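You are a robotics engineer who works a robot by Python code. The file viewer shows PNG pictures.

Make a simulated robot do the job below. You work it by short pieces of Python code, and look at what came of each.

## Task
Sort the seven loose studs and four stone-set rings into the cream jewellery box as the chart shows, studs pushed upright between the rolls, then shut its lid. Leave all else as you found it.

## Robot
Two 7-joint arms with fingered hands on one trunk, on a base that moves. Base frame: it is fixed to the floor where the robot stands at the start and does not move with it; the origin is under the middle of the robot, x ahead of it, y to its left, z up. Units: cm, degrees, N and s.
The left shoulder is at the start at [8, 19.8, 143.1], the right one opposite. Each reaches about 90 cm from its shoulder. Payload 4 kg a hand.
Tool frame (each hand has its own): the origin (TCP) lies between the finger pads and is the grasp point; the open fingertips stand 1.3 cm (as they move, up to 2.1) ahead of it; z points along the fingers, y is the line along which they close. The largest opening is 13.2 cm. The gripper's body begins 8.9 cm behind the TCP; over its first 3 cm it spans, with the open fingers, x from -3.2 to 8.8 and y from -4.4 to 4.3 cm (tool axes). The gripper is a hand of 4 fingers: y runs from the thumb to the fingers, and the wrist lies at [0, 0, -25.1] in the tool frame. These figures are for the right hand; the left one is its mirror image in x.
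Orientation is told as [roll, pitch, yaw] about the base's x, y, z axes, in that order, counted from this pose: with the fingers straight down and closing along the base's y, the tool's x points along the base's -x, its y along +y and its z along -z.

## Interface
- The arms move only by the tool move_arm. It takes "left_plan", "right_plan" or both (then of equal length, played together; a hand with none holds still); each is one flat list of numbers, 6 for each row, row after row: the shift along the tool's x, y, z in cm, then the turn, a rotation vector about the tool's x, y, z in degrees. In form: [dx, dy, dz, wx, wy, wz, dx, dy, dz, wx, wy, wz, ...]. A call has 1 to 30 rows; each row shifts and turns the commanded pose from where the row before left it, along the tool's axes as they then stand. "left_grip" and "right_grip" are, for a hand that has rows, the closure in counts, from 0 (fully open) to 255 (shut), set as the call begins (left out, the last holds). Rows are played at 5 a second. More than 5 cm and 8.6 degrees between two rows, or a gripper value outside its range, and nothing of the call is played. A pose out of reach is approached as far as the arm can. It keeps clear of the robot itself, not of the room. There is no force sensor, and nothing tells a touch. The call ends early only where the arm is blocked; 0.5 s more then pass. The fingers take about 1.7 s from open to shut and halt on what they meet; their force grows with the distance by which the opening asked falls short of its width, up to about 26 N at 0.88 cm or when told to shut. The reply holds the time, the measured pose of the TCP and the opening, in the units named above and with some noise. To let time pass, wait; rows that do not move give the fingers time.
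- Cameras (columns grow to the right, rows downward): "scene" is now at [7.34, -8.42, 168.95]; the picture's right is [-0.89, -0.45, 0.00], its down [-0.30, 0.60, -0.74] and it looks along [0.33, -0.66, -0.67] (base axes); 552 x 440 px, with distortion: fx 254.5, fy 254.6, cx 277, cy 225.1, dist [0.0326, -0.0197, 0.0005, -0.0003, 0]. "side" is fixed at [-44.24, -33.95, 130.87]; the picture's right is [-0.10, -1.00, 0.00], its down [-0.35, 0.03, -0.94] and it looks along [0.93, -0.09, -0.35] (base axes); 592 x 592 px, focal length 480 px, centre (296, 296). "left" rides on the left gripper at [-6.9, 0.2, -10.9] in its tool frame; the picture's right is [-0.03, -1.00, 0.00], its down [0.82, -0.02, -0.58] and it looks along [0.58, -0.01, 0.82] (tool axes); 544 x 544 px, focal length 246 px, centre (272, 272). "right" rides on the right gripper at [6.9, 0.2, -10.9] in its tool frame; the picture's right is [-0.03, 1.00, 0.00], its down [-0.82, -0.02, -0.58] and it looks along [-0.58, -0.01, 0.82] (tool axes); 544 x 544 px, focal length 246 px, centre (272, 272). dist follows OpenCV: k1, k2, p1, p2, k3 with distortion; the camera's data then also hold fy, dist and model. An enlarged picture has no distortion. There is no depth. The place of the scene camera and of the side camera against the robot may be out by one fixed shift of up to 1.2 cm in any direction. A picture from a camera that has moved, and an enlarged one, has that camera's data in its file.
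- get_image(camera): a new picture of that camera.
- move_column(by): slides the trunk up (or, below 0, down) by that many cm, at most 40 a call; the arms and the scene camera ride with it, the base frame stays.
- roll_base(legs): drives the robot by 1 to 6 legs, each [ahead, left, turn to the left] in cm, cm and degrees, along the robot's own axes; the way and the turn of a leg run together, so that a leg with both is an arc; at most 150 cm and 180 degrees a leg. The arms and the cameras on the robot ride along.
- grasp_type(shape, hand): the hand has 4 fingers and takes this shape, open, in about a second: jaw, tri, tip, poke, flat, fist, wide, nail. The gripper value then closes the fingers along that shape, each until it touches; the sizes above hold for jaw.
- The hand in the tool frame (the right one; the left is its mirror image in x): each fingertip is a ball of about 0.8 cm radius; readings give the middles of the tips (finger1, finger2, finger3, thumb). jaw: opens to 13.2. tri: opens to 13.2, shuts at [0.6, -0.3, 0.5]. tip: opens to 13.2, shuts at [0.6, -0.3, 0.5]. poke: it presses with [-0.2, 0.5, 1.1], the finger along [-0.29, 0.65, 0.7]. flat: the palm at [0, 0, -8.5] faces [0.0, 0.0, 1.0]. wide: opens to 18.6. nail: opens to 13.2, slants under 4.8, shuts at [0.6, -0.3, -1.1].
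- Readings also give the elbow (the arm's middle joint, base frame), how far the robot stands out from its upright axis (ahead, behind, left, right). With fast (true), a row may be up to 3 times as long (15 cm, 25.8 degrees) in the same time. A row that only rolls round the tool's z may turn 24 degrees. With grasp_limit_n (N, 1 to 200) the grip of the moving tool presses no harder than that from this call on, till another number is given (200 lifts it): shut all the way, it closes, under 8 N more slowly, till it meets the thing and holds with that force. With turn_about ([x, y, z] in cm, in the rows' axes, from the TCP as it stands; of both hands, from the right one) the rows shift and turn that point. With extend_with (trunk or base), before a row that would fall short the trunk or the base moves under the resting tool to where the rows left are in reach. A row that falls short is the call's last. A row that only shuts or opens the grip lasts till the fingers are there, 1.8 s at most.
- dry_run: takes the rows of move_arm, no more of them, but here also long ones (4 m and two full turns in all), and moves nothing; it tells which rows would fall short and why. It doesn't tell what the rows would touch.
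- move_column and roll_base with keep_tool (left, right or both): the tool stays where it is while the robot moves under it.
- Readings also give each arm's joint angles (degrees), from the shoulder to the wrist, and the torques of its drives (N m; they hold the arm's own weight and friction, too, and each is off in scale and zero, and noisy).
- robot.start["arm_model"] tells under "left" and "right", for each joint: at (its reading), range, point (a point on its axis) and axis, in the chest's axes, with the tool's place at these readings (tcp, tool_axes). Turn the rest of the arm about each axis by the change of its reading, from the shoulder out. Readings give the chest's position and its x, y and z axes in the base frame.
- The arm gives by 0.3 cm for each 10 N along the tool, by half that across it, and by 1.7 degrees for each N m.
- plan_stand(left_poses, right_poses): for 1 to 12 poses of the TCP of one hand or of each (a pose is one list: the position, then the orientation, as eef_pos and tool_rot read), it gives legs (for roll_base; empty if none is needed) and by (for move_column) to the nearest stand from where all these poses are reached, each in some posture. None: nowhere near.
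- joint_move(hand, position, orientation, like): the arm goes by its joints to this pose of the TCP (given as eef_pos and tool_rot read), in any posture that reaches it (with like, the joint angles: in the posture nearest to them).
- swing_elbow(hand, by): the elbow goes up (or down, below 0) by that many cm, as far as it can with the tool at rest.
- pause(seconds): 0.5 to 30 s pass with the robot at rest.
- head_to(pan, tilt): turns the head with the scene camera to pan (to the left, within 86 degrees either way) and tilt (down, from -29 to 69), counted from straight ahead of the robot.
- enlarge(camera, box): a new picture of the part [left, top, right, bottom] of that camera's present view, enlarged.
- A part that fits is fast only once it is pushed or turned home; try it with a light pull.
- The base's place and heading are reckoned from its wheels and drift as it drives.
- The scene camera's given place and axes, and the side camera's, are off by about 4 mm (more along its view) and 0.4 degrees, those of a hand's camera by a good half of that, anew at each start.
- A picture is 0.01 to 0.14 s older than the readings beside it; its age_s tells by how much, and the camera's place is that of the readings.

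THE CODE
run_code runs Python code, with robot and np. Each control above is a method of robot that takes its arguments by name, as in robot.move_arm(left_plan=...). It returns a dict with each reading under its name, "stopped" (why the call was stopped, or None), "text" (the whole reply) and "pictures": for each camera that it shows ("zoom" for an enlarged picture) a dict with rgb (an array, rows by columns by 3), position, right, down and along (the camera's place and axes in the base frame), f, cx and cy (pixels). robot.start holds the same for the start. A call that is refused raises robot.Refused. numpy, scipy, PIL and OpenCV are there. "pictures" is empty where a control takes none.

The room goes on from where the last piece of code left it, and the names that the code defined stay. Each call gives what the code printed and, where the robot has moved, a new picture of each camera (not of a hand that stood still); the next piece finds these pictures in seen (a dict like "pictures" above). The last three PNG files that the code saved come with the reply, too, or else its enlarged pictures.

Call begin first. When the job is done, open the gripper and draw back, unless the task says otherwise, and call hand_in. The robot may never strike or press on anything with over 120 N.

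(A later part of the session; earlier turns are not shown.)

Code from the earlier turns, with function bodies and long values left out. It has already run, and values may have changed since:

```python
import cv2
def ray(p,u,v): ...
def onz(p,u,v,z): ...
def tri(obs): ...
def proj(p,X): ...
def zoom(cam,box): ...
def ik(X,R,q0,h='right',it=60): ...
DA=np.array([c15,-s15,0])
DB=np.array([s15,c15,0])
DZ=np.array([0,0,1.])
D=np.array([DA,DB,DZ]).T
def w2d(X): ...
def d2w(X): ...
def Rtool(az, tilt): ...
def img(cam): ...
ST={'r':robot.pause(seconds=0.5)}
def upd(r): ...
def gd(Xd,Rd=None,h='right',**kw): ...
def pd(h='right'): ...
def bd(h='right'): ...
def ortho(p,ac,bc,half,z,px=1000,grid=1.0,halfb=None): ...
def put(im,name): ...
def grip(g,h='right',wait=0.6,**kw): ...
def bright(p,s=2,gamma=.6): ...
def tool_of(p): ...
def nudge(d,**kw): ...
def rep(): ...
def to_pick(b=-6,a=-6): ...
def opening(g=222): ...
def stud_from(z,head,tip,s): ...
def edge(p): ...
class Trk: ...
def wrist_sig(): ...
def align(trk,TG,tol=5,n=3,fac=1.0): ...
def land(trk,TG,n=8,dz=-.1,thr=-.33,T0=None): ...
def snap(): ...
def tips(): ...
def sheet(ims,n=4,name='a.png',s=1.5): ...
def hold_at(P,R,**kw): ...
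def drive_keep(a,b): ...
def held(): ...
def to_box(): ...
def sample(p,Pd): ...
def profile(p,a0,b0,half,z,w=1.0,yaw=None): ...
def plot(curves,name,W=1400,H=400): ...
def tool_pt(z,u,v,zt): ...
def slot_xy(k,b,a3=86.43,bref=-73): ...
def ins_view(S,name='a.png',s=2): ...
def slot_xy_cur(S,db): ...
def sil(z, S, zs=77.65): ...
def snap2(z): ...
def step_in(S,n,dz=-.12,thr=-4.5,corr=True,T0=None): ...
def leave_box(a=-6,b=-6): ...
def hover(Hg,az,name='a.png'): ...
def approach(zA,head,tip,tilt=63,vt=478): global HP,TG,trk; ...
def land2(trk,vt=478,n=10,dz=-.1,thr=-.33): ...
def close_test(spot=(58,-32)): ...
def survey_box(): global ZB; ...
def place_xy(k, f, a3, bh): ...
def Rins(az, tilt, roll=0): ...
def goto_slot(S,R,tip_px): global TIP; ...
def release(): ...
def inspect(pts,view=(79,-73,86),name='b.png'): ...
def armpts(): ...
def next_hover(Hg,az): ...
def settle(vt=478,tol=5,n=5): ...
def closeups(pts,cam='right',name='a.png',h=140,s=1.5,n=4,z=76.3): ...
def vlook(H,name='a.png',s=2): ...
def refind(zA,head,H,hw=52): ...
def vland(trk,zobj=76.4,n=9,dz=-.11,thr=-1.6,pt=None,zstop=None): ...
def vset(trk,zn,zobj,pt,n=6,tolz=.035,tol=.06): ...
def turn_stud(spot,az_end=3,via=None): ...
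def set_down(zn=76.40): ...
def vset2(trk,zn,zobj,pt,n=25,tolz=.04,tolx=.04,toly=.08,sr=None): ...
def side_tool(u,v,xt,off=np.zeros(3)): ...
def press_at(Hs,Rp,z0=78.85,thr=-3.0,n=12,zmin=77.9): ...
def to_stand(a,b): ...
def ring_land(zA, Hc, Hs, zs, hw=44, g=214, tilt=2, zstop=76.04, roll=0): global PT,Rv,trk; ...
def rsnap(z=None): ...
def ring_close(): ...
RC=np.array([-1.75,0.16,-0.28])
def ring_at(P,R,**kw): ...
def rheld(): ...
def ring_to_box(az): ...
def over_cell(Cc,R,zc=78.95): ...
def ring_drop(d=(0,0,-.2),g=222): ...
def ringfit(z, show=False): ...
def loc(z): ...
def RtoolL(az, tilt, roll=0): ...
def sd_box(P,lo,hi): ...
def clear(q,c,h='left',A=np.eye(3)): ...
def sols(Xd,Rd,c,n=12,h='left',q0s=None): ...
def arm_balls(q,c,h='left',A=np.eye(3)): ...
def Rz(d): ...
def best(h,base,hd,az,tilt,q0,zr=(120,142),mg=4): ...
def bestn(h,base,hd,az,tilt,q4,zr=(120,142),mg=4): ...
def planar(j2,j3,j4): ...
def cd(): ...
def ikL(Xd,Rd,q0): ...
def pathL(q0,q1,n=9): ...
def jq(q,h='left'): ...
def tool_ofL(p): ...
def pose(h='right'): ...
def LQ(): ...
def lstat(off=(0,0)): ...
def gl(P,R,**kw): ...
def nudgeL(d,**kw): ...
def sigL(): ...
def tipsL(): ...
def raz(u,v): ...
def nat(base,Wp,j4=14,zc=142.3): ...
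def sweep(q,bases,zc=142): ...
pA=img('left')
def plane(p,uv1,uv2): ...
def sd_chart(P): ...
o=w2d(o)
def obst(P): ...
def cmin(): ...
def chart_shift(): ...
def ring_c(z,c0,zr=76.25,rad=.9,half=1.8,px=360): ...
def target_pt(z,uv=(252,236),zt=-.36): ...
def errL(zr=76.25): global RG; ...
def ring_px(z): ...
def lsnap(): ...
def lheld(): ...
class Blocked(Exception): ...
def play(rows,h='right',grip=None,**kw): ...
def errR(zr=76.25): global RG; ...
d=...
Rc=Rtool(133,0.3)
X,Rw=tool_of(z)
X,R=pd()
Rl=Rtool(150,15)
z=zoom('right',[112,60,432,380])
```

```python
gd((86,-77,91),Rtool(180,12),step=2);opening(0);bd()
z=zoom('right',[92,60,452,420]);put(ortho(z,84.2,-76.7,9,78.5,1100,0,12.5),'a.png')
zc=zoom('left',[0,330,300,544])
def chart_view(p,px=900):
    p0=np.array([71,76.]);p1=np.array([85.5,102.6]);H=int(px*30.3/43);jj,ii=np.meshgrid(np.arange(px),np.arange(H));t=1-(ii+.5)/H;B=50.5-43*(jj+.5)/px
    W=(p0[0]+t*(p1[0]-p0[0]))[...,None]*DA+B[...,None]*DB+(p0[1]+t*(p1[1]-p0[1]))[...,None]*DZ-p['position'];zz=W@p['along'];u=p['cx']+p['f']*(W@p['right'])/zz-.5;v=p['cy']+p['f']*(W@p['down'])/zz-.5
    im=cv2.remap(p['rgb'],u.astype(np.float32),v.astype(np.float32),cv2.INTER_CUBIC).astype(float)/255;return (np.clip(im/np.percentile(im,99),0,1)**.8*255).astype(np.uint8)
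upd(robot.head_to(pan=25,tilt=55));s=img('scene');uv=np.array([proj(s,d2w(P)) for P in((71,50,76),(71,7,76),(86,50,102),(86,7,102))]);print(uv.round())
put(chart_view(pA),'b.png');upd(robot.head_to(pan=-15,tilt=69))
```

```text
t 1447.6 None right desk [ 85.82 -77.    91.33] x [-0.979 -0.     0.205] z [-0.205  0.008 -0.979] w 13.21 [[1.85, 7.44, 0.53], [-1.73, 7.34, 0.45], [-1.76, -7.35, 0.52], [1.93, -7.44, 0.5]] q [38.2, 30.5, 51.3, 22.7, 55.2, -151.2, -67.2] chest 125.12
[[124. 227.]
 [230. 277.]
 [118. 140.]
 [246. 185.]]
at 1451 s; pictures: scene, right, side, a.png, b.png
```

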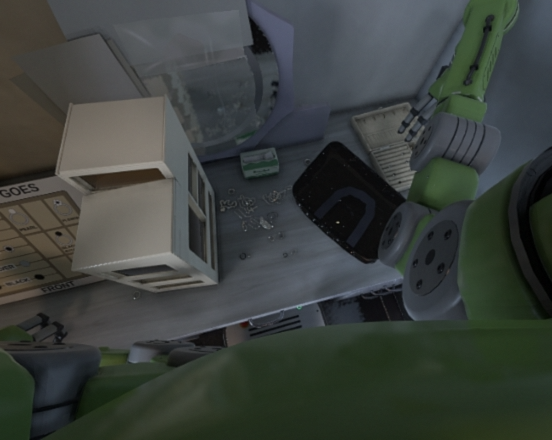

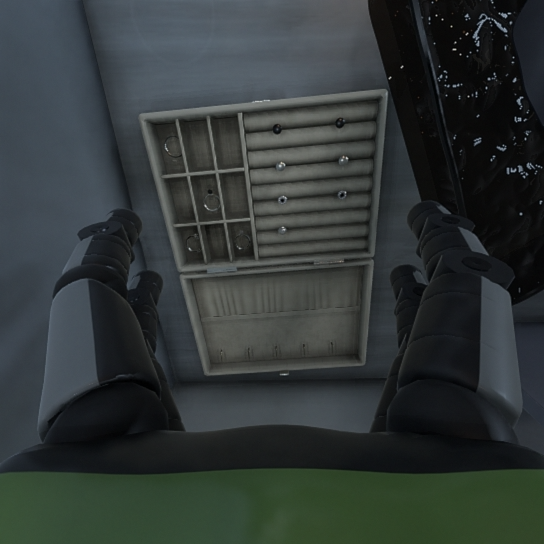

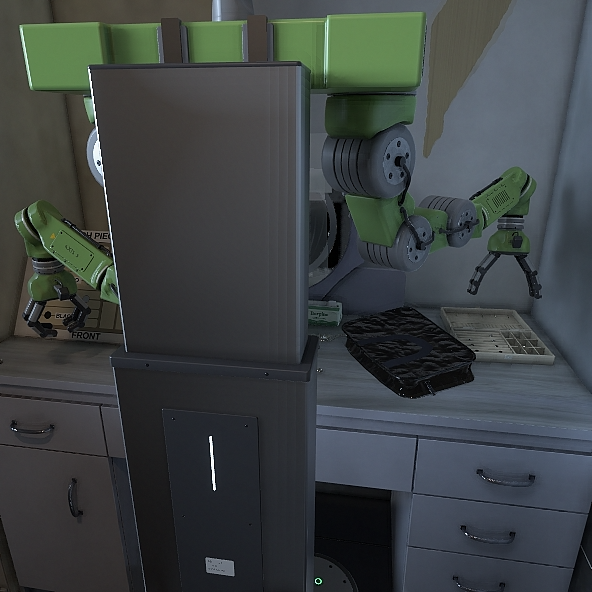

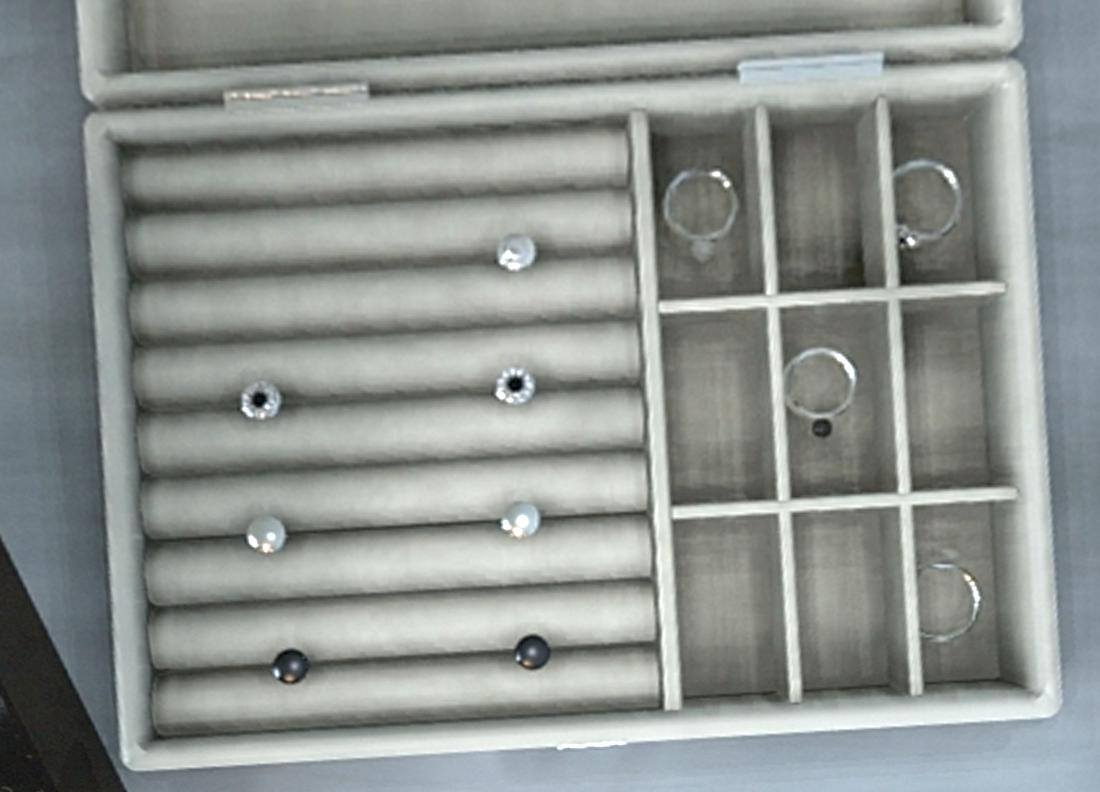

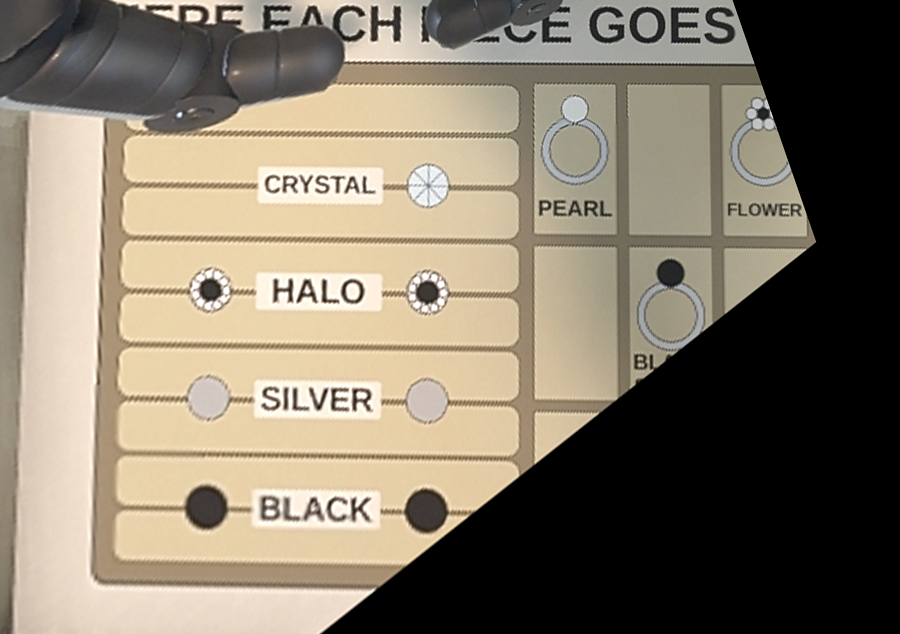

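```python
L1=zoom('right',[150,220,400,400]);p1=img('right')
opening(200);gd((93,-66,88),Rtool(135,-5),step=2.5);gd((98,-60,86),Rtool(95,-25),step=2.5);bd()
p2=img('right');put(bright(p2,2),'a.png');put(bright(L1,1.7),'b.png');print(L1['rgb'].shape)
```

```text
t 1458.0 None right desk [ 97.94 -59.7   86.52] x [-0.08   0.902 -0.425] z [ 0.028 -0.424 -0.905] w 2.83 [[1.84, 2.18, -1.08], [-1.75, 2.22, -1.12], [-1.77, -2.19, -1.11], [1.76, -2.19, -1.11]] q [7.8, 11.7, 60.0, 30.5, 15.6, -118.9, 24.2] chest 124.76
(544, 544, 3)
at 1458 s; pictures: scene, right, side, a.png, b.png
```

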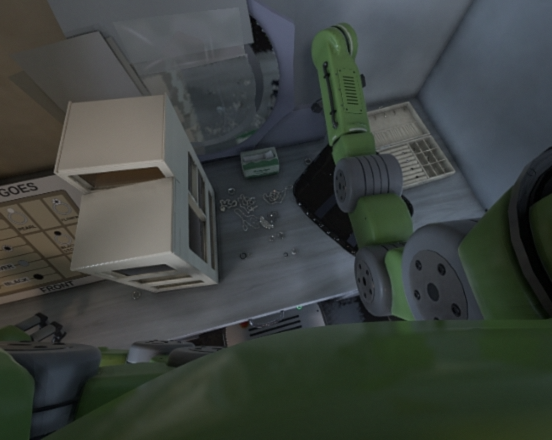

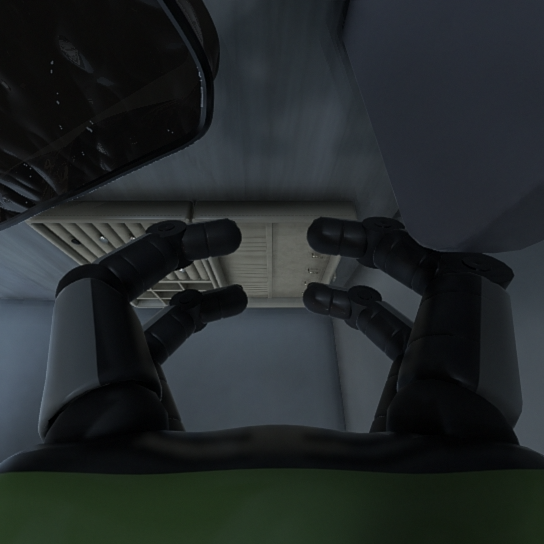

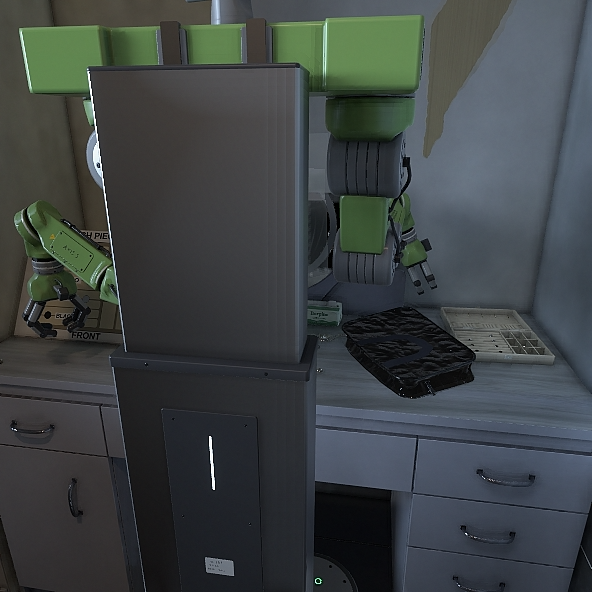

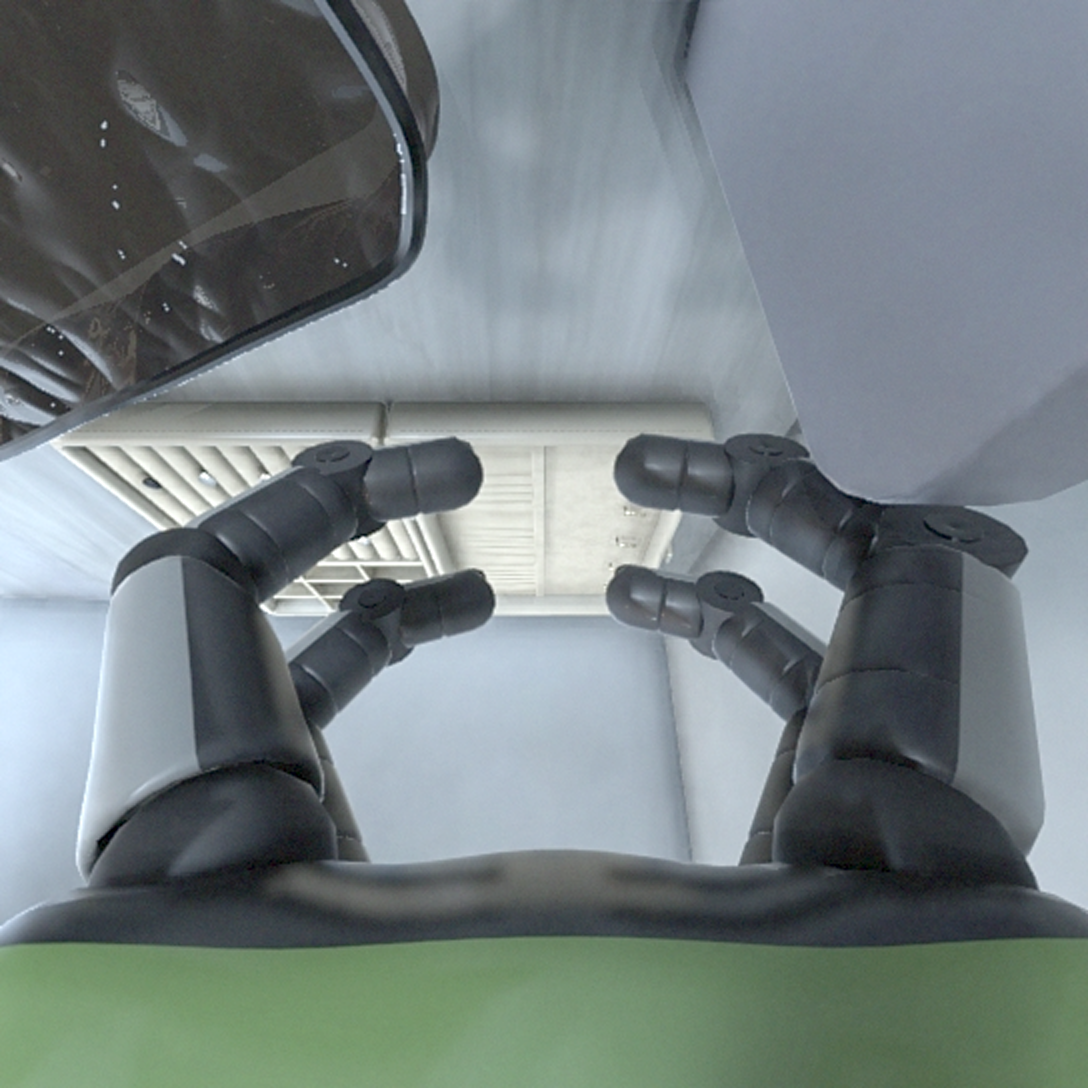

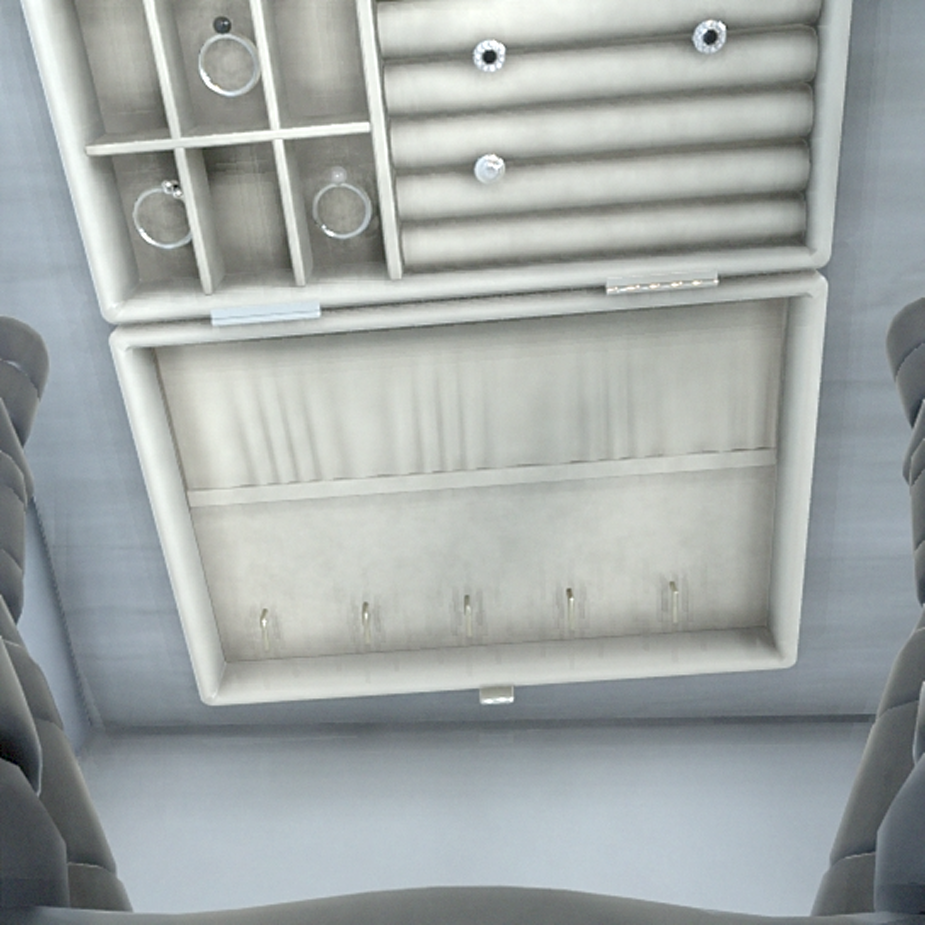

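```python
print('foot',w2d(onz(p2,345,30,76)).round(1),ST['r']['right_joint torques'])
s=img('scene');zb=zoom('scene',[270,80,360,170]);zs=zoom('side',[340,240,440,340])
sheet([bright(zb,1),bright(zs,1)[:544,:544]],2,s=1.2)
X,R=pd()
for pnt in((1.8,6.5,-4.4),(-1.8,6.5,-4.4),(3,4.4,-9),(8.8,1.5,-11)): print((X+R@np.array(pnt)).round(1))
o,d=ray(p2,440,251);o=w2d(o);d=D.T@d
for zz in(84,86,88,90):print((o+d*(zz-o[2])/d[2]).round(1))
print(o)
```

```text
foot [101.4 -53.6  76. ] [-0.62, 13.59, 16.08, 4.31, -0.31, -0.21, -0.13]
Traceback (most recent call last):
  File "code247", line 3, in <module>
    sheet([bright(zb,1),bright(zs,1)[:544,:544]],2,s=1.2)
    ~~~~~^^^^^^^^^^^^^^^^^^^^^^^^^^^^^^^^^^^^^^^^^^^^^^^^
  File "code62", line 13, in sheet
    put(cv2.resize(np.vstack([np.hstack(ims[i:i+n]) for i in range(0,len(ims),n)]),None,fx=s,fy=s,interpolation=cv2.INTER_CUBIC),name)
                              ~~~~~~~~~^^^^^^^^^^^^
ValueError: all the input array dimensions except for the concatenation axis must match exactly, but along dimension 0, the array at index 0 has size 443 and the array at index 1 has size 544
at 1458 s; pictures: 3903_zoom.png, 3904_zoom.png
```

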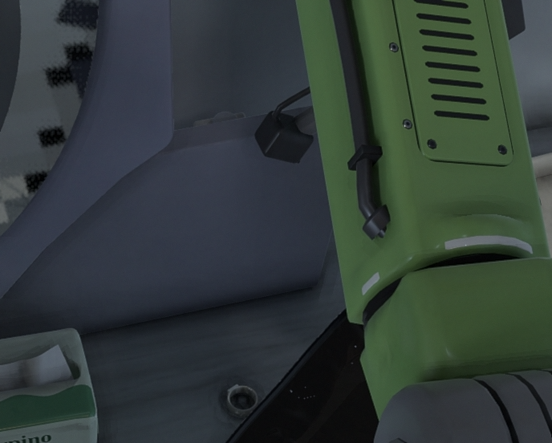

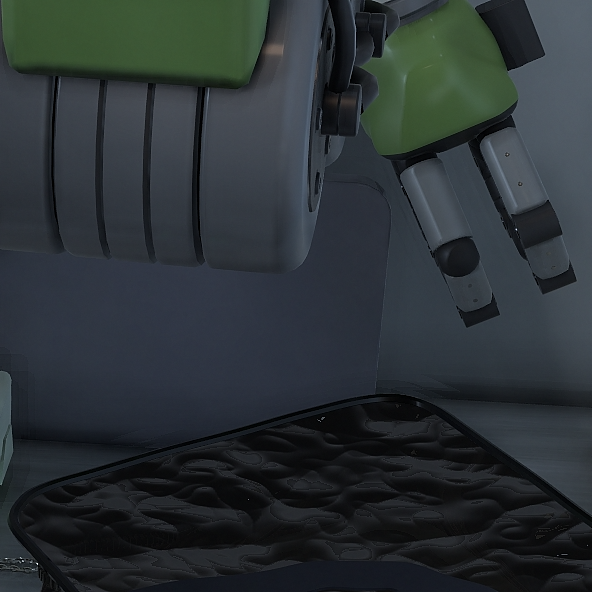

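```python
z2=zoom('right',[170,170,370,320])
X,R=pd();gd(X+[-1.5,-5,1],R,step=1.5);bd();p3=img('right');z3=zoom('right',[150,130,400,330])
put(bright(z2,1.6),'a.png');put(bright(z3,1.6),'b.png')
```

```text
t 1459.2 None right desk [ 96.33 -64.75  87.54] x [-0.081  0.903 -0.422] z [ 0.03  -0.421 -0.907] w 2.83 [[1.84, 2.18, -1.08], [-1.75, 2.22, -1.12], [-1.77, -2.19, -1.11], [1.76, -2.19, -1.11]] q [13.7, 9.9, 61.1, 34.3, 16.8, -119.5, 17.7] chest 124.29
at 1459 s; pictures: scene, right, side, a.png, b.png
```

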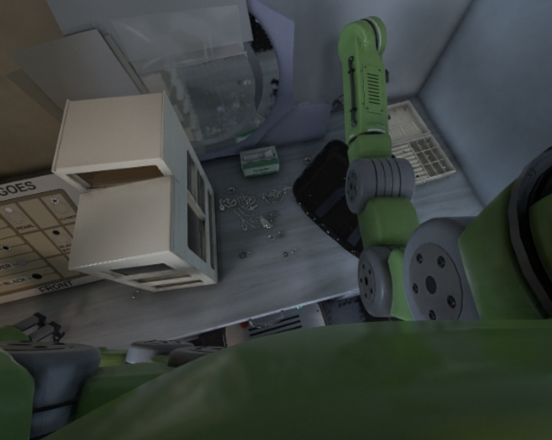

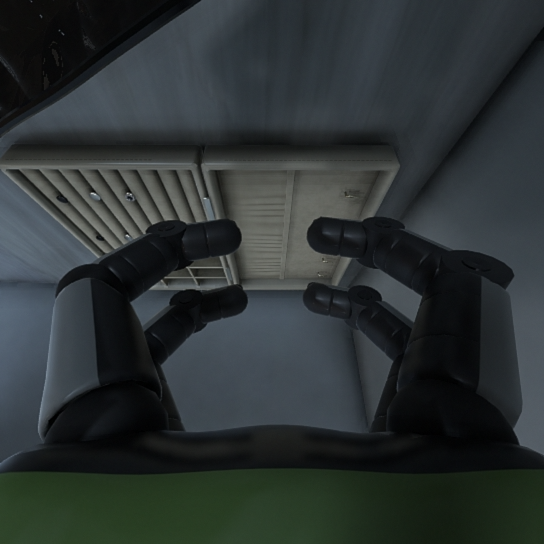

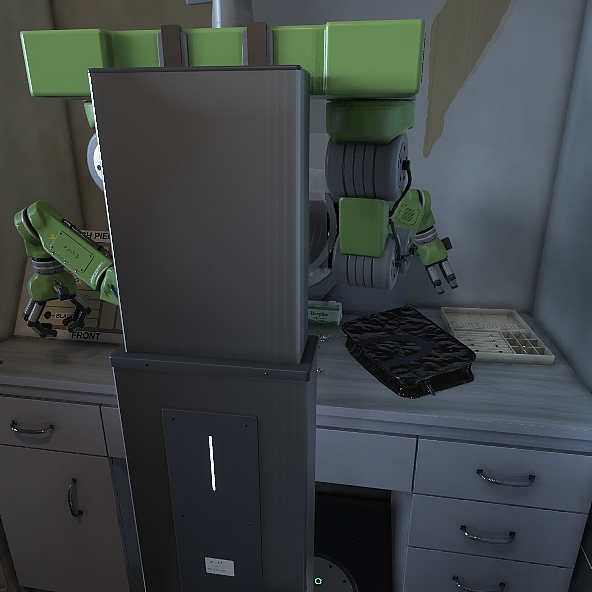

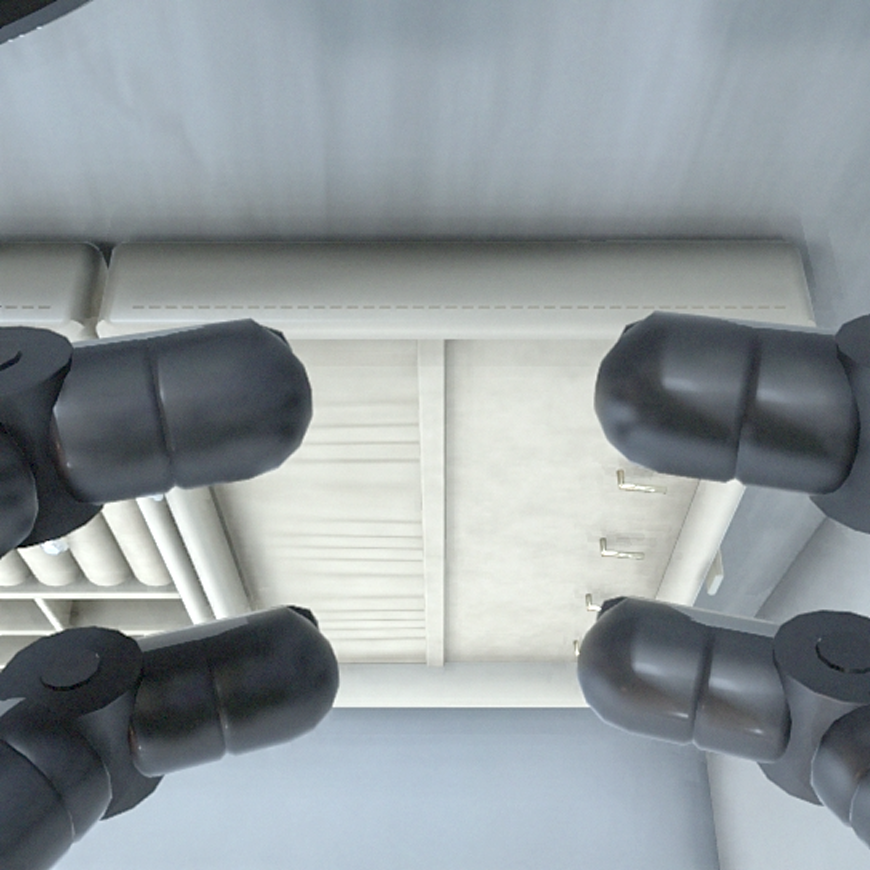

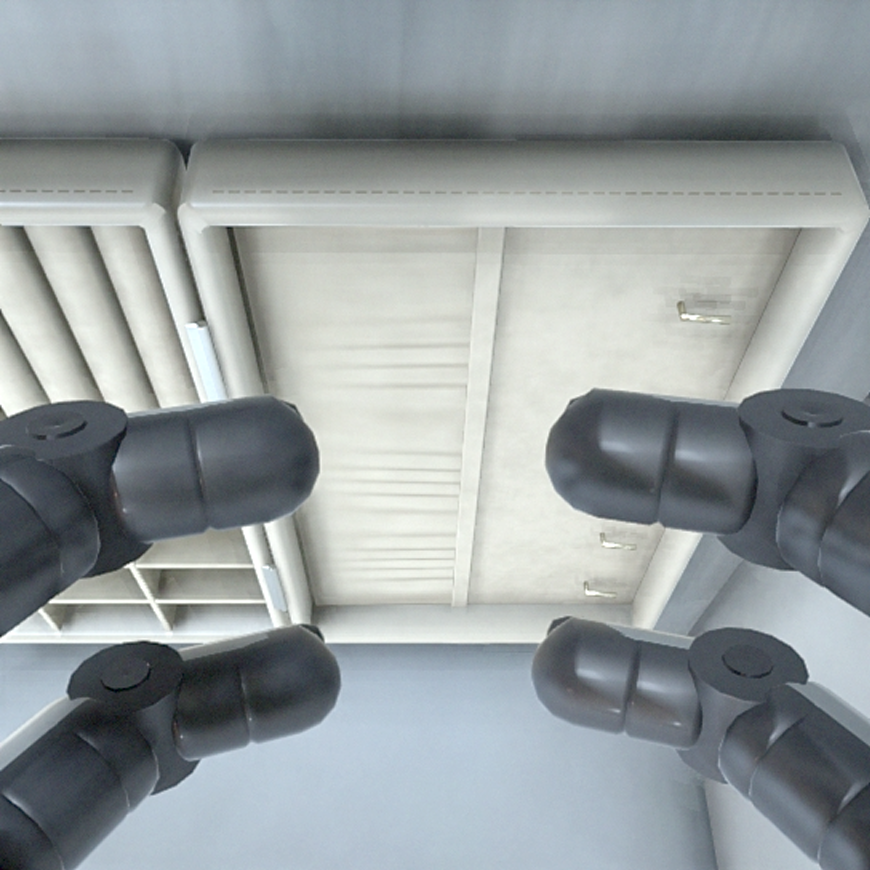

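```python
def T(*obs):
    X,e=tri(list(obs));return w2d(X).round(2),e
k=1.7;m=1.6
print('hinge L end',T((L1,718/k,281/k),(z3,196/m,323/m)))
print('lid inner near-left',T((L1,808/k,296/k),(z3,201/m,228/m)))
print('lid inner far-left(floor)',T((L1,768/k,628/k),(z3,801/m,228/m)))
print('hook tip',T((L1,674/k,583/k),(z3,681/m,305/m)))
print('tab top',T((L1,497/k,701/k),(z2,718/m,572/m)))
for nm,(u,v) in{'far-left':(797,664),'far-right':(203,703),'near-left':(829,277),'near-right':(108,333),'hingeR':(212,317),'hingeL':(718,281)}.items(): print(nm,w2d(onz(L1,u/k,v/k,78.7)).round(2))
put(ortho(L1,99,-76.3,10,78.7,1100,1,13),'a.png')
```

```text
hinge L end (array([ 91.  , -69.32,  78.52]), [0.03, 0.03])
lid inner near-left (array([ 91.56, -66.6 ,  78.46]), [0.02, 0.02])
lid inner far-left(floor) (array([104.83, -66.13,  77.87]), [0.19, 0.19])
hook tip (array([103.36, -69.38,  76.95]), [0.09, 0.09])
tab top (array([107.04, -75.87,  78.49]), [0.07, 0.07])
far-left [105.48 -65.28  78.7 ]
far-right [106.71 -86.49  78.7 ]
near-left [ 90.87 -66.16  78.7 ]
near-right [ 92.07 -87.34  78.7 ]
hingeR [ 91.64 -84.18  78.7 ]
hingeL [ 90.9  -69.36  78.7 ]
at 1459 s; pictures: a.png
```

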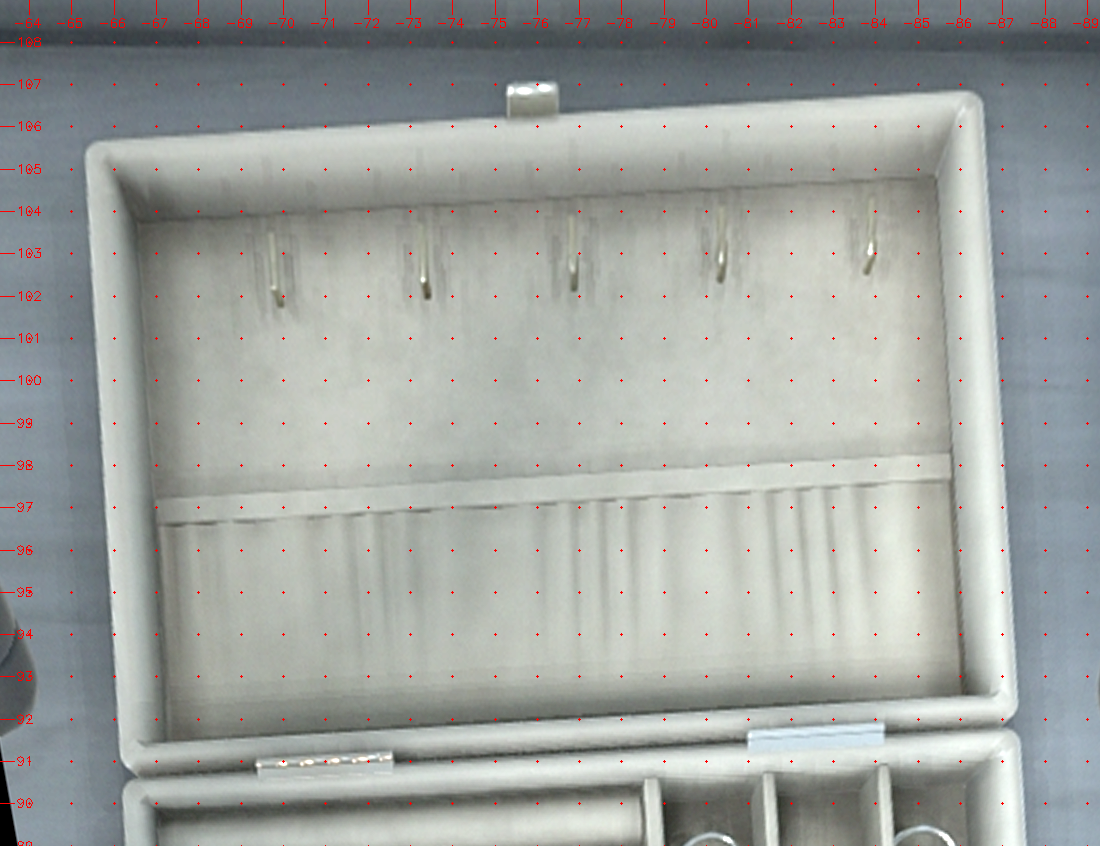

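```python
gd((90,-77,92),Rtool(93,0),step=2.5);upd(robot.grasp_type(shape='jaw',hand='right'));bd()
def prof(name):
    p=img('right');X,R=tool_of(p);s=40;jj,ii=np.meshgrid(np.arange(18*s),np.arange(12*s));Y=-9+(jj+.5)/s;Z=-9+(ii+.5)/s
    W=X+2.6*R[:,0]+Y[...,None]*R[:,1]+Z[...,None]*R[:,2]-p['position'];zz=W@p['along'];u=p['cx']+p['f']*(W@p['right'])/zz-.5;v=p['cy']+p['f']*(W@p['down'])/zz-.5
    im=cv2.remap(bright(p,1),u.astype(np.float32),v.astype(np.float32),cv2.INTER_CUBIC)
    for y in range(-8,9,2):
        cv2.putText(im,str(y),(int((y+9)*s)-5,14),0,.45,(255,0,0),1)
        for z in range(-8,3,2): cv2.circle(im,(int((y+9)*s),int((z+9)*s)),2,(255,0,0),-1);cv2.putText(im,str(z),(2,int((z+9)*s)+4),0,.45,(255,0,0),1)
    return im
ims=[]
for g in(0,130,200,240):
    opening(g);ims.append(prof(0));print(g,tips(),ST['r']['right_width'])
sheet(ims,2,s=1)
```

```text
t 1461.8 None right desk [ 90.1  -77.14  91.52] x [-0.056  0.998 -0.004] z [ 0.003 -0.004 -1.   ] w 12.66 [[1.78, 7.3, 0.52], [-1.79, 7.31, 0.59], [-1.76, -7.38, 0.55], [1.95, -7.12, 0.62]] q [38.9, 28.0, 60.3, 16.5, 48.1, -131.9, 6.8] chest 124.29
0 [[1.76, 7.43, 0.49], [-1.8, 7.43, 0.47], [-1.77, -7.5, 0.52], [1.84, -7.38, 0.52]] 13.19
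130 [[1.82, 4.01, 0.55], [-1.82, 3.97, 0.55], [-1.78, -4.03, 0.55], [1.92, -4.01, 0.51]] 6.44
200 [[1.8, 2.18, 0.59], [-1.75, 2.1, 0.44], [-1.7, -2.19, 0.44], [1.84, -2.15, 0.54]] 2.86
240 [[1.79, 1.18, 0.45], [-1.78, 1.08, 0.5], [-1.81, -1.08, 0.49], [1.92, -1.26, 0.45]] 0.83
at 1470 s; pictures: scene, right, side, a.png
```

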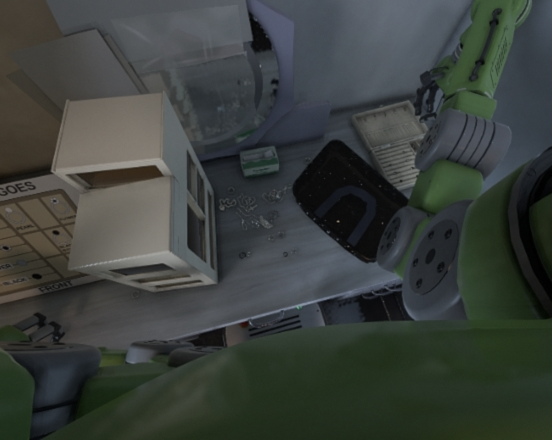

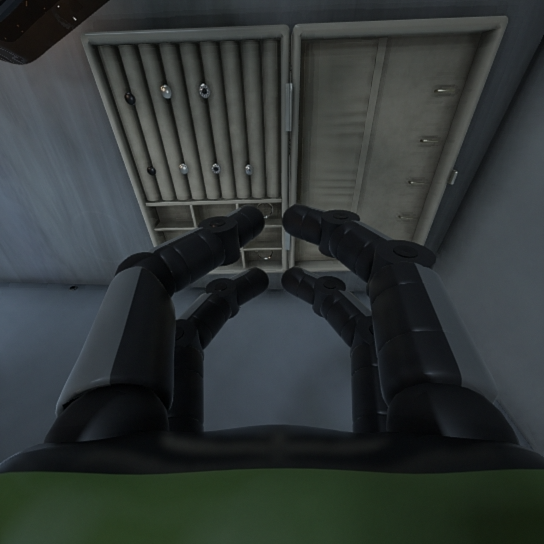

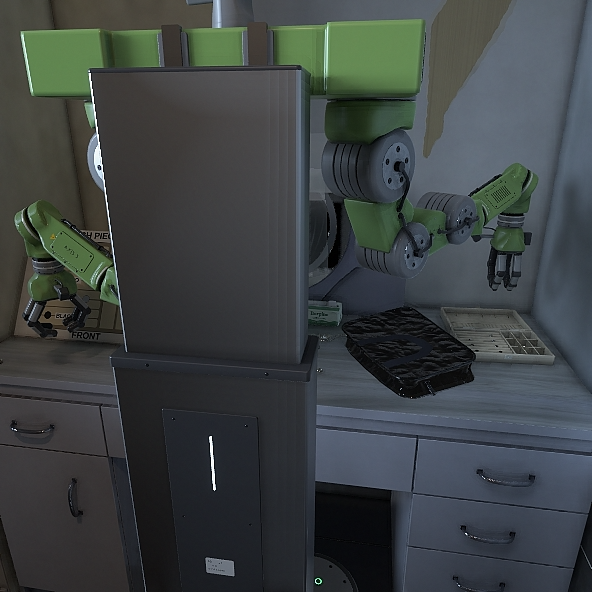

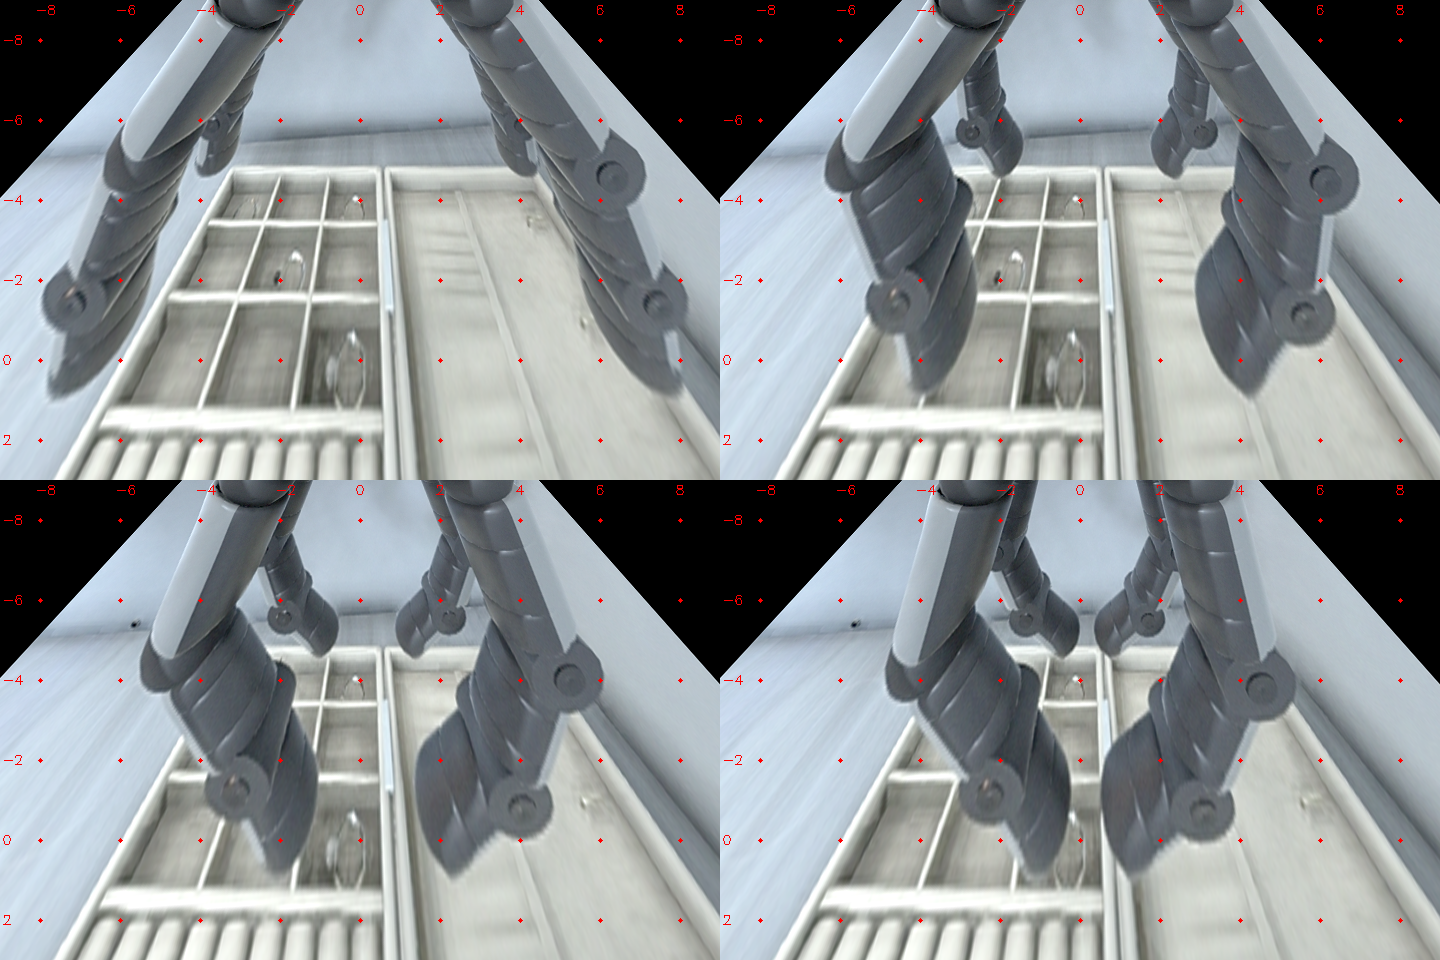

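```python
q=LQ().copy();print(q);q[0]=90;print(clear(q,np.array([44,-23,122.])),arm_balls(q,np.array([44,-23,122.]))[3].round());r=jq(q)
YAW=3.0;U=np.array([np.cos(np.radians(YAW)),np.sin(np.radians(YAW)),0]);V=np.array([-U[1],U[0],0]);UP=np.array([0,0,1.])
def Rlid(e):
    # camera side toward +b; e = elevation of the wrist, seen from the TCP, above the direction toward the robot
    er=np.radians(e);z=np.cos(er)*U-np.sin(er)*UP;return np.array([V,np.cross(z,V),z]).T
def lidpt(H,phi,rho,dep):
    f=np.radians(phi);er=-np.cos(f)*U+np.sin(f)*UP;en=np.sin(f)*U+np.cos(f)*UP;return H+rho*er+dep*en
H0=np.array([91.55,-80.3,78.55]);TIP=np.array([0,0,.5])
qq=np.array(ST['r']['right_joint angles'])
for base,zc in(((44,-23),122),((40,-23),120)):
  q=qq.copy()
  for phi,e in((180,76),(165,72),(150,62),(135,52),(120,42),(105,32),(90,22),(75,12),(65,8),(45,8),(20,10),(8,10)):
    R=Rlid(e);X=lidpt(H0,phi,14.4,.5)-R@TIP
    if phi<60: X=X+R[:,1]*6
    q,err=ik(X-[*base,zc],R,q,'right',100);P,rr,nm,_,_=arm_balls(q,np.array([*base,zc]),'right');print(phi,X.round(1),q.round(),round(err,2),'zmin arm',(P[:,2]-rr)[:32].min().round(1))
```

```text
[  72.1  -49.7   79.    87.4   62.6 -147.2  -52.8]
{'chart': (15.0, 'kn'), 'org': (2.0, 'mid'), 'wallL': (19.0, 'kn'), 'wallB': (50.6, 'up'), 'board': (37.6, 'up')} [53. 26. 84.]
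None [90.3, -50.1, 79.5, 87.0, 61.8, -146.2, -53.9] [47.1 26.1 85.9] 124.29
180 [105.8 -79.6  78.5] [ 38.  54.  13.  19.  36. -89. -16.] 0.01 zmin arm 98.9
165 [105.4 -79.6  82.3] [ 39.  42.  29.  23.  42. -97. -13.] 0.01 zmin arm 100.0
150 [104.  -79.6  85.8] [  43.   27.   43.   33.   51. -100.  -14.] 0.0 zmin arm 97.7
135 [101.8 -79.8  88.8] [  48.   15.   52.   41.   59. -100.  -17.] 0.0 zmin arm 95.5
120 [ 98.8 -79.9  91.1] [ 54.   4.  57.  49.  69. -98. -22.] 0.02 zmin arm 93.5
105 [ 95.3 -80.1  92.6] [ 60.  -4.  59.  56.  79. -96. -29.] 0.02 zmin arm 91.6
90 [ 91.6 -80.3  93.1] [ 67. -10.  58.  60.  91. -95. -38.] 0.0 zmin arm 89.9
75 [ 87.8 -80.5  92.7] [ 74. -13.  54.  60. 104. -96. -47.] 0.0 zmin arm 88.4
65 [ 85.4 -80.6  91.9] [ 78. -13.  52.  59. 111. -98. -51.] 0.01 zmin arm 87.8
45 [ 82.1 -80.8  95.1] [  82.  -15.   56.   62.  114. -106.  -43.] 0.01 zmin arm 88.5
20 [ 78.8 -81.   89.9] [  87.  -14.   52.   58.  116. -111.  -48.] 0.01 zmin arm 87.4
8 [ 77.9 -81.   87. ] [  88.  -13.   49.   56.  116. -111.  -52.] 0.0 zmin arm 86.1
180 [105.8 -79.6  78.5] [ 36.  75. -12.  19.  32. -81. -18.] 0.91 zmin arm 98.9
165 [105.4 -79.6  82.3] [ 37.  91. -20.   4.  33. -72. -25.] 0.02 zmin arm 102.2
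150 [104.  -79.6  85.8] [  56.  122.  -24.    4.  122. -103. -170.] 74.9 zmin arm 111.5
135 [101.8 -79.8  88.8] [  56.  122.  -24.    4.  116.  -74. -170.] 68.67 zmin arm 111.5
120 [ 98.8 -79.9  91.1] [  57.  122.  -24.    4.  135.  -84. -170.] 71.12 zmin arm 111.5
105 [ 95.3 -80.1  92.6] [  62.  122.  -24.    4.  140. -103. -170.] 70.59 zmin arm 111.5
90 [ 91.6 -80.3  93.1] [  66.  122.  -24.    4.  136. -108. -170.] 68.1 zmin arm 111.5
75 [ 87.8 -80.5  92.7] [  70.  122.  -24.    4.  133. -112. -170.] 67.05 zmin arm 111.5
65 [ 85.4 -80.6  91.9] [  73.  122.  -24.    4.  132. -113. -170.] 67.07 zmin arm 111.5
45 [ 82.1 -80.8  95.1] [  78.  122.  -24.    4.  128. -111. -170.] 64.61 zmin arm 111.5
20 [ 78.8 -81.   89.9] [  82.  122.  -24.    4.  124. -107. -170.] 68.06 zmin arm 111.5
8 [ 77.9 -81.   87. ] [  83.  122.  -24.    4.  123. -106. -170.] 70.06 zmin arm 111.5
at 1471 s; pictures: scene, left, side
```

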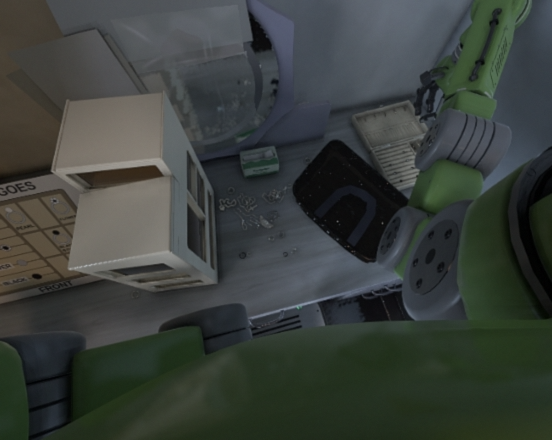

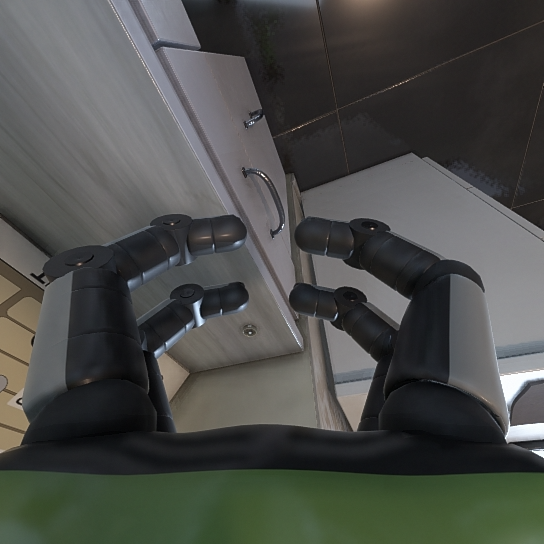

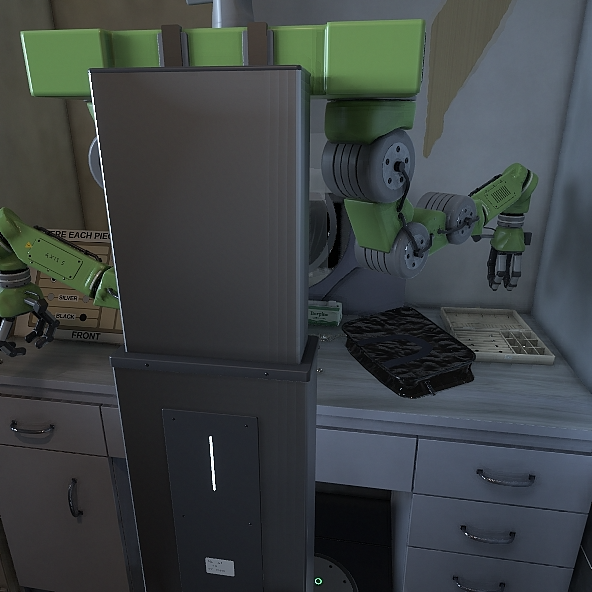

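```python
drive_keep(44,-23);bd();print(pd('left')[0].round(1))
opening(215);Rg=Rlid(74)
gd((99,-79.7,86),Rg,step=2.5);q1=zoom('right',[172,130,412,370]);gd((103.5,-79.7,82.5),Rg,step=1.5);bd();q2=zoom('right',[172,150,412,390])
sheet([bright(q1,1),bright(q2,1)],2,s=1.6)
```

```text
base [ 44.05 -22.82] 0.7 None
t 1473.1 None right desk [ 90.15 -77.19  91.56] x [-0.056  0.998 -0.004] z [ 0.004 -0.004 -1.   ] w 0.83 [[1.79, 1.18, 0.45], [-1.78, 1.08, 0.5], [-1.81, -1.08, 0.49], [1.92, -1.26, 0.45]] q [42.8, 14.1, 74.1, 19.3, 51.5, -136.8, 6.3] chest 124.3
[52.5 26.2 86. ]
t 1477.6 None right desk [103.77 -79.66  82.47] x [-0.054  0.999  0.001] z [ 0.272  0.016 -0.962] w 2.09 [[1.77, 1.88, 0.47], [-1.77, 1.81, 0.46], [-1.84, -1.75, 0.51], [1.83, -1.8, 0.53]] q [40.6, 38.7, 33.3, 19.8, 40.2, -96.3, -14.7] chest 124.41
at 1478 s; pictures: scene, right, left, side, a.png
```

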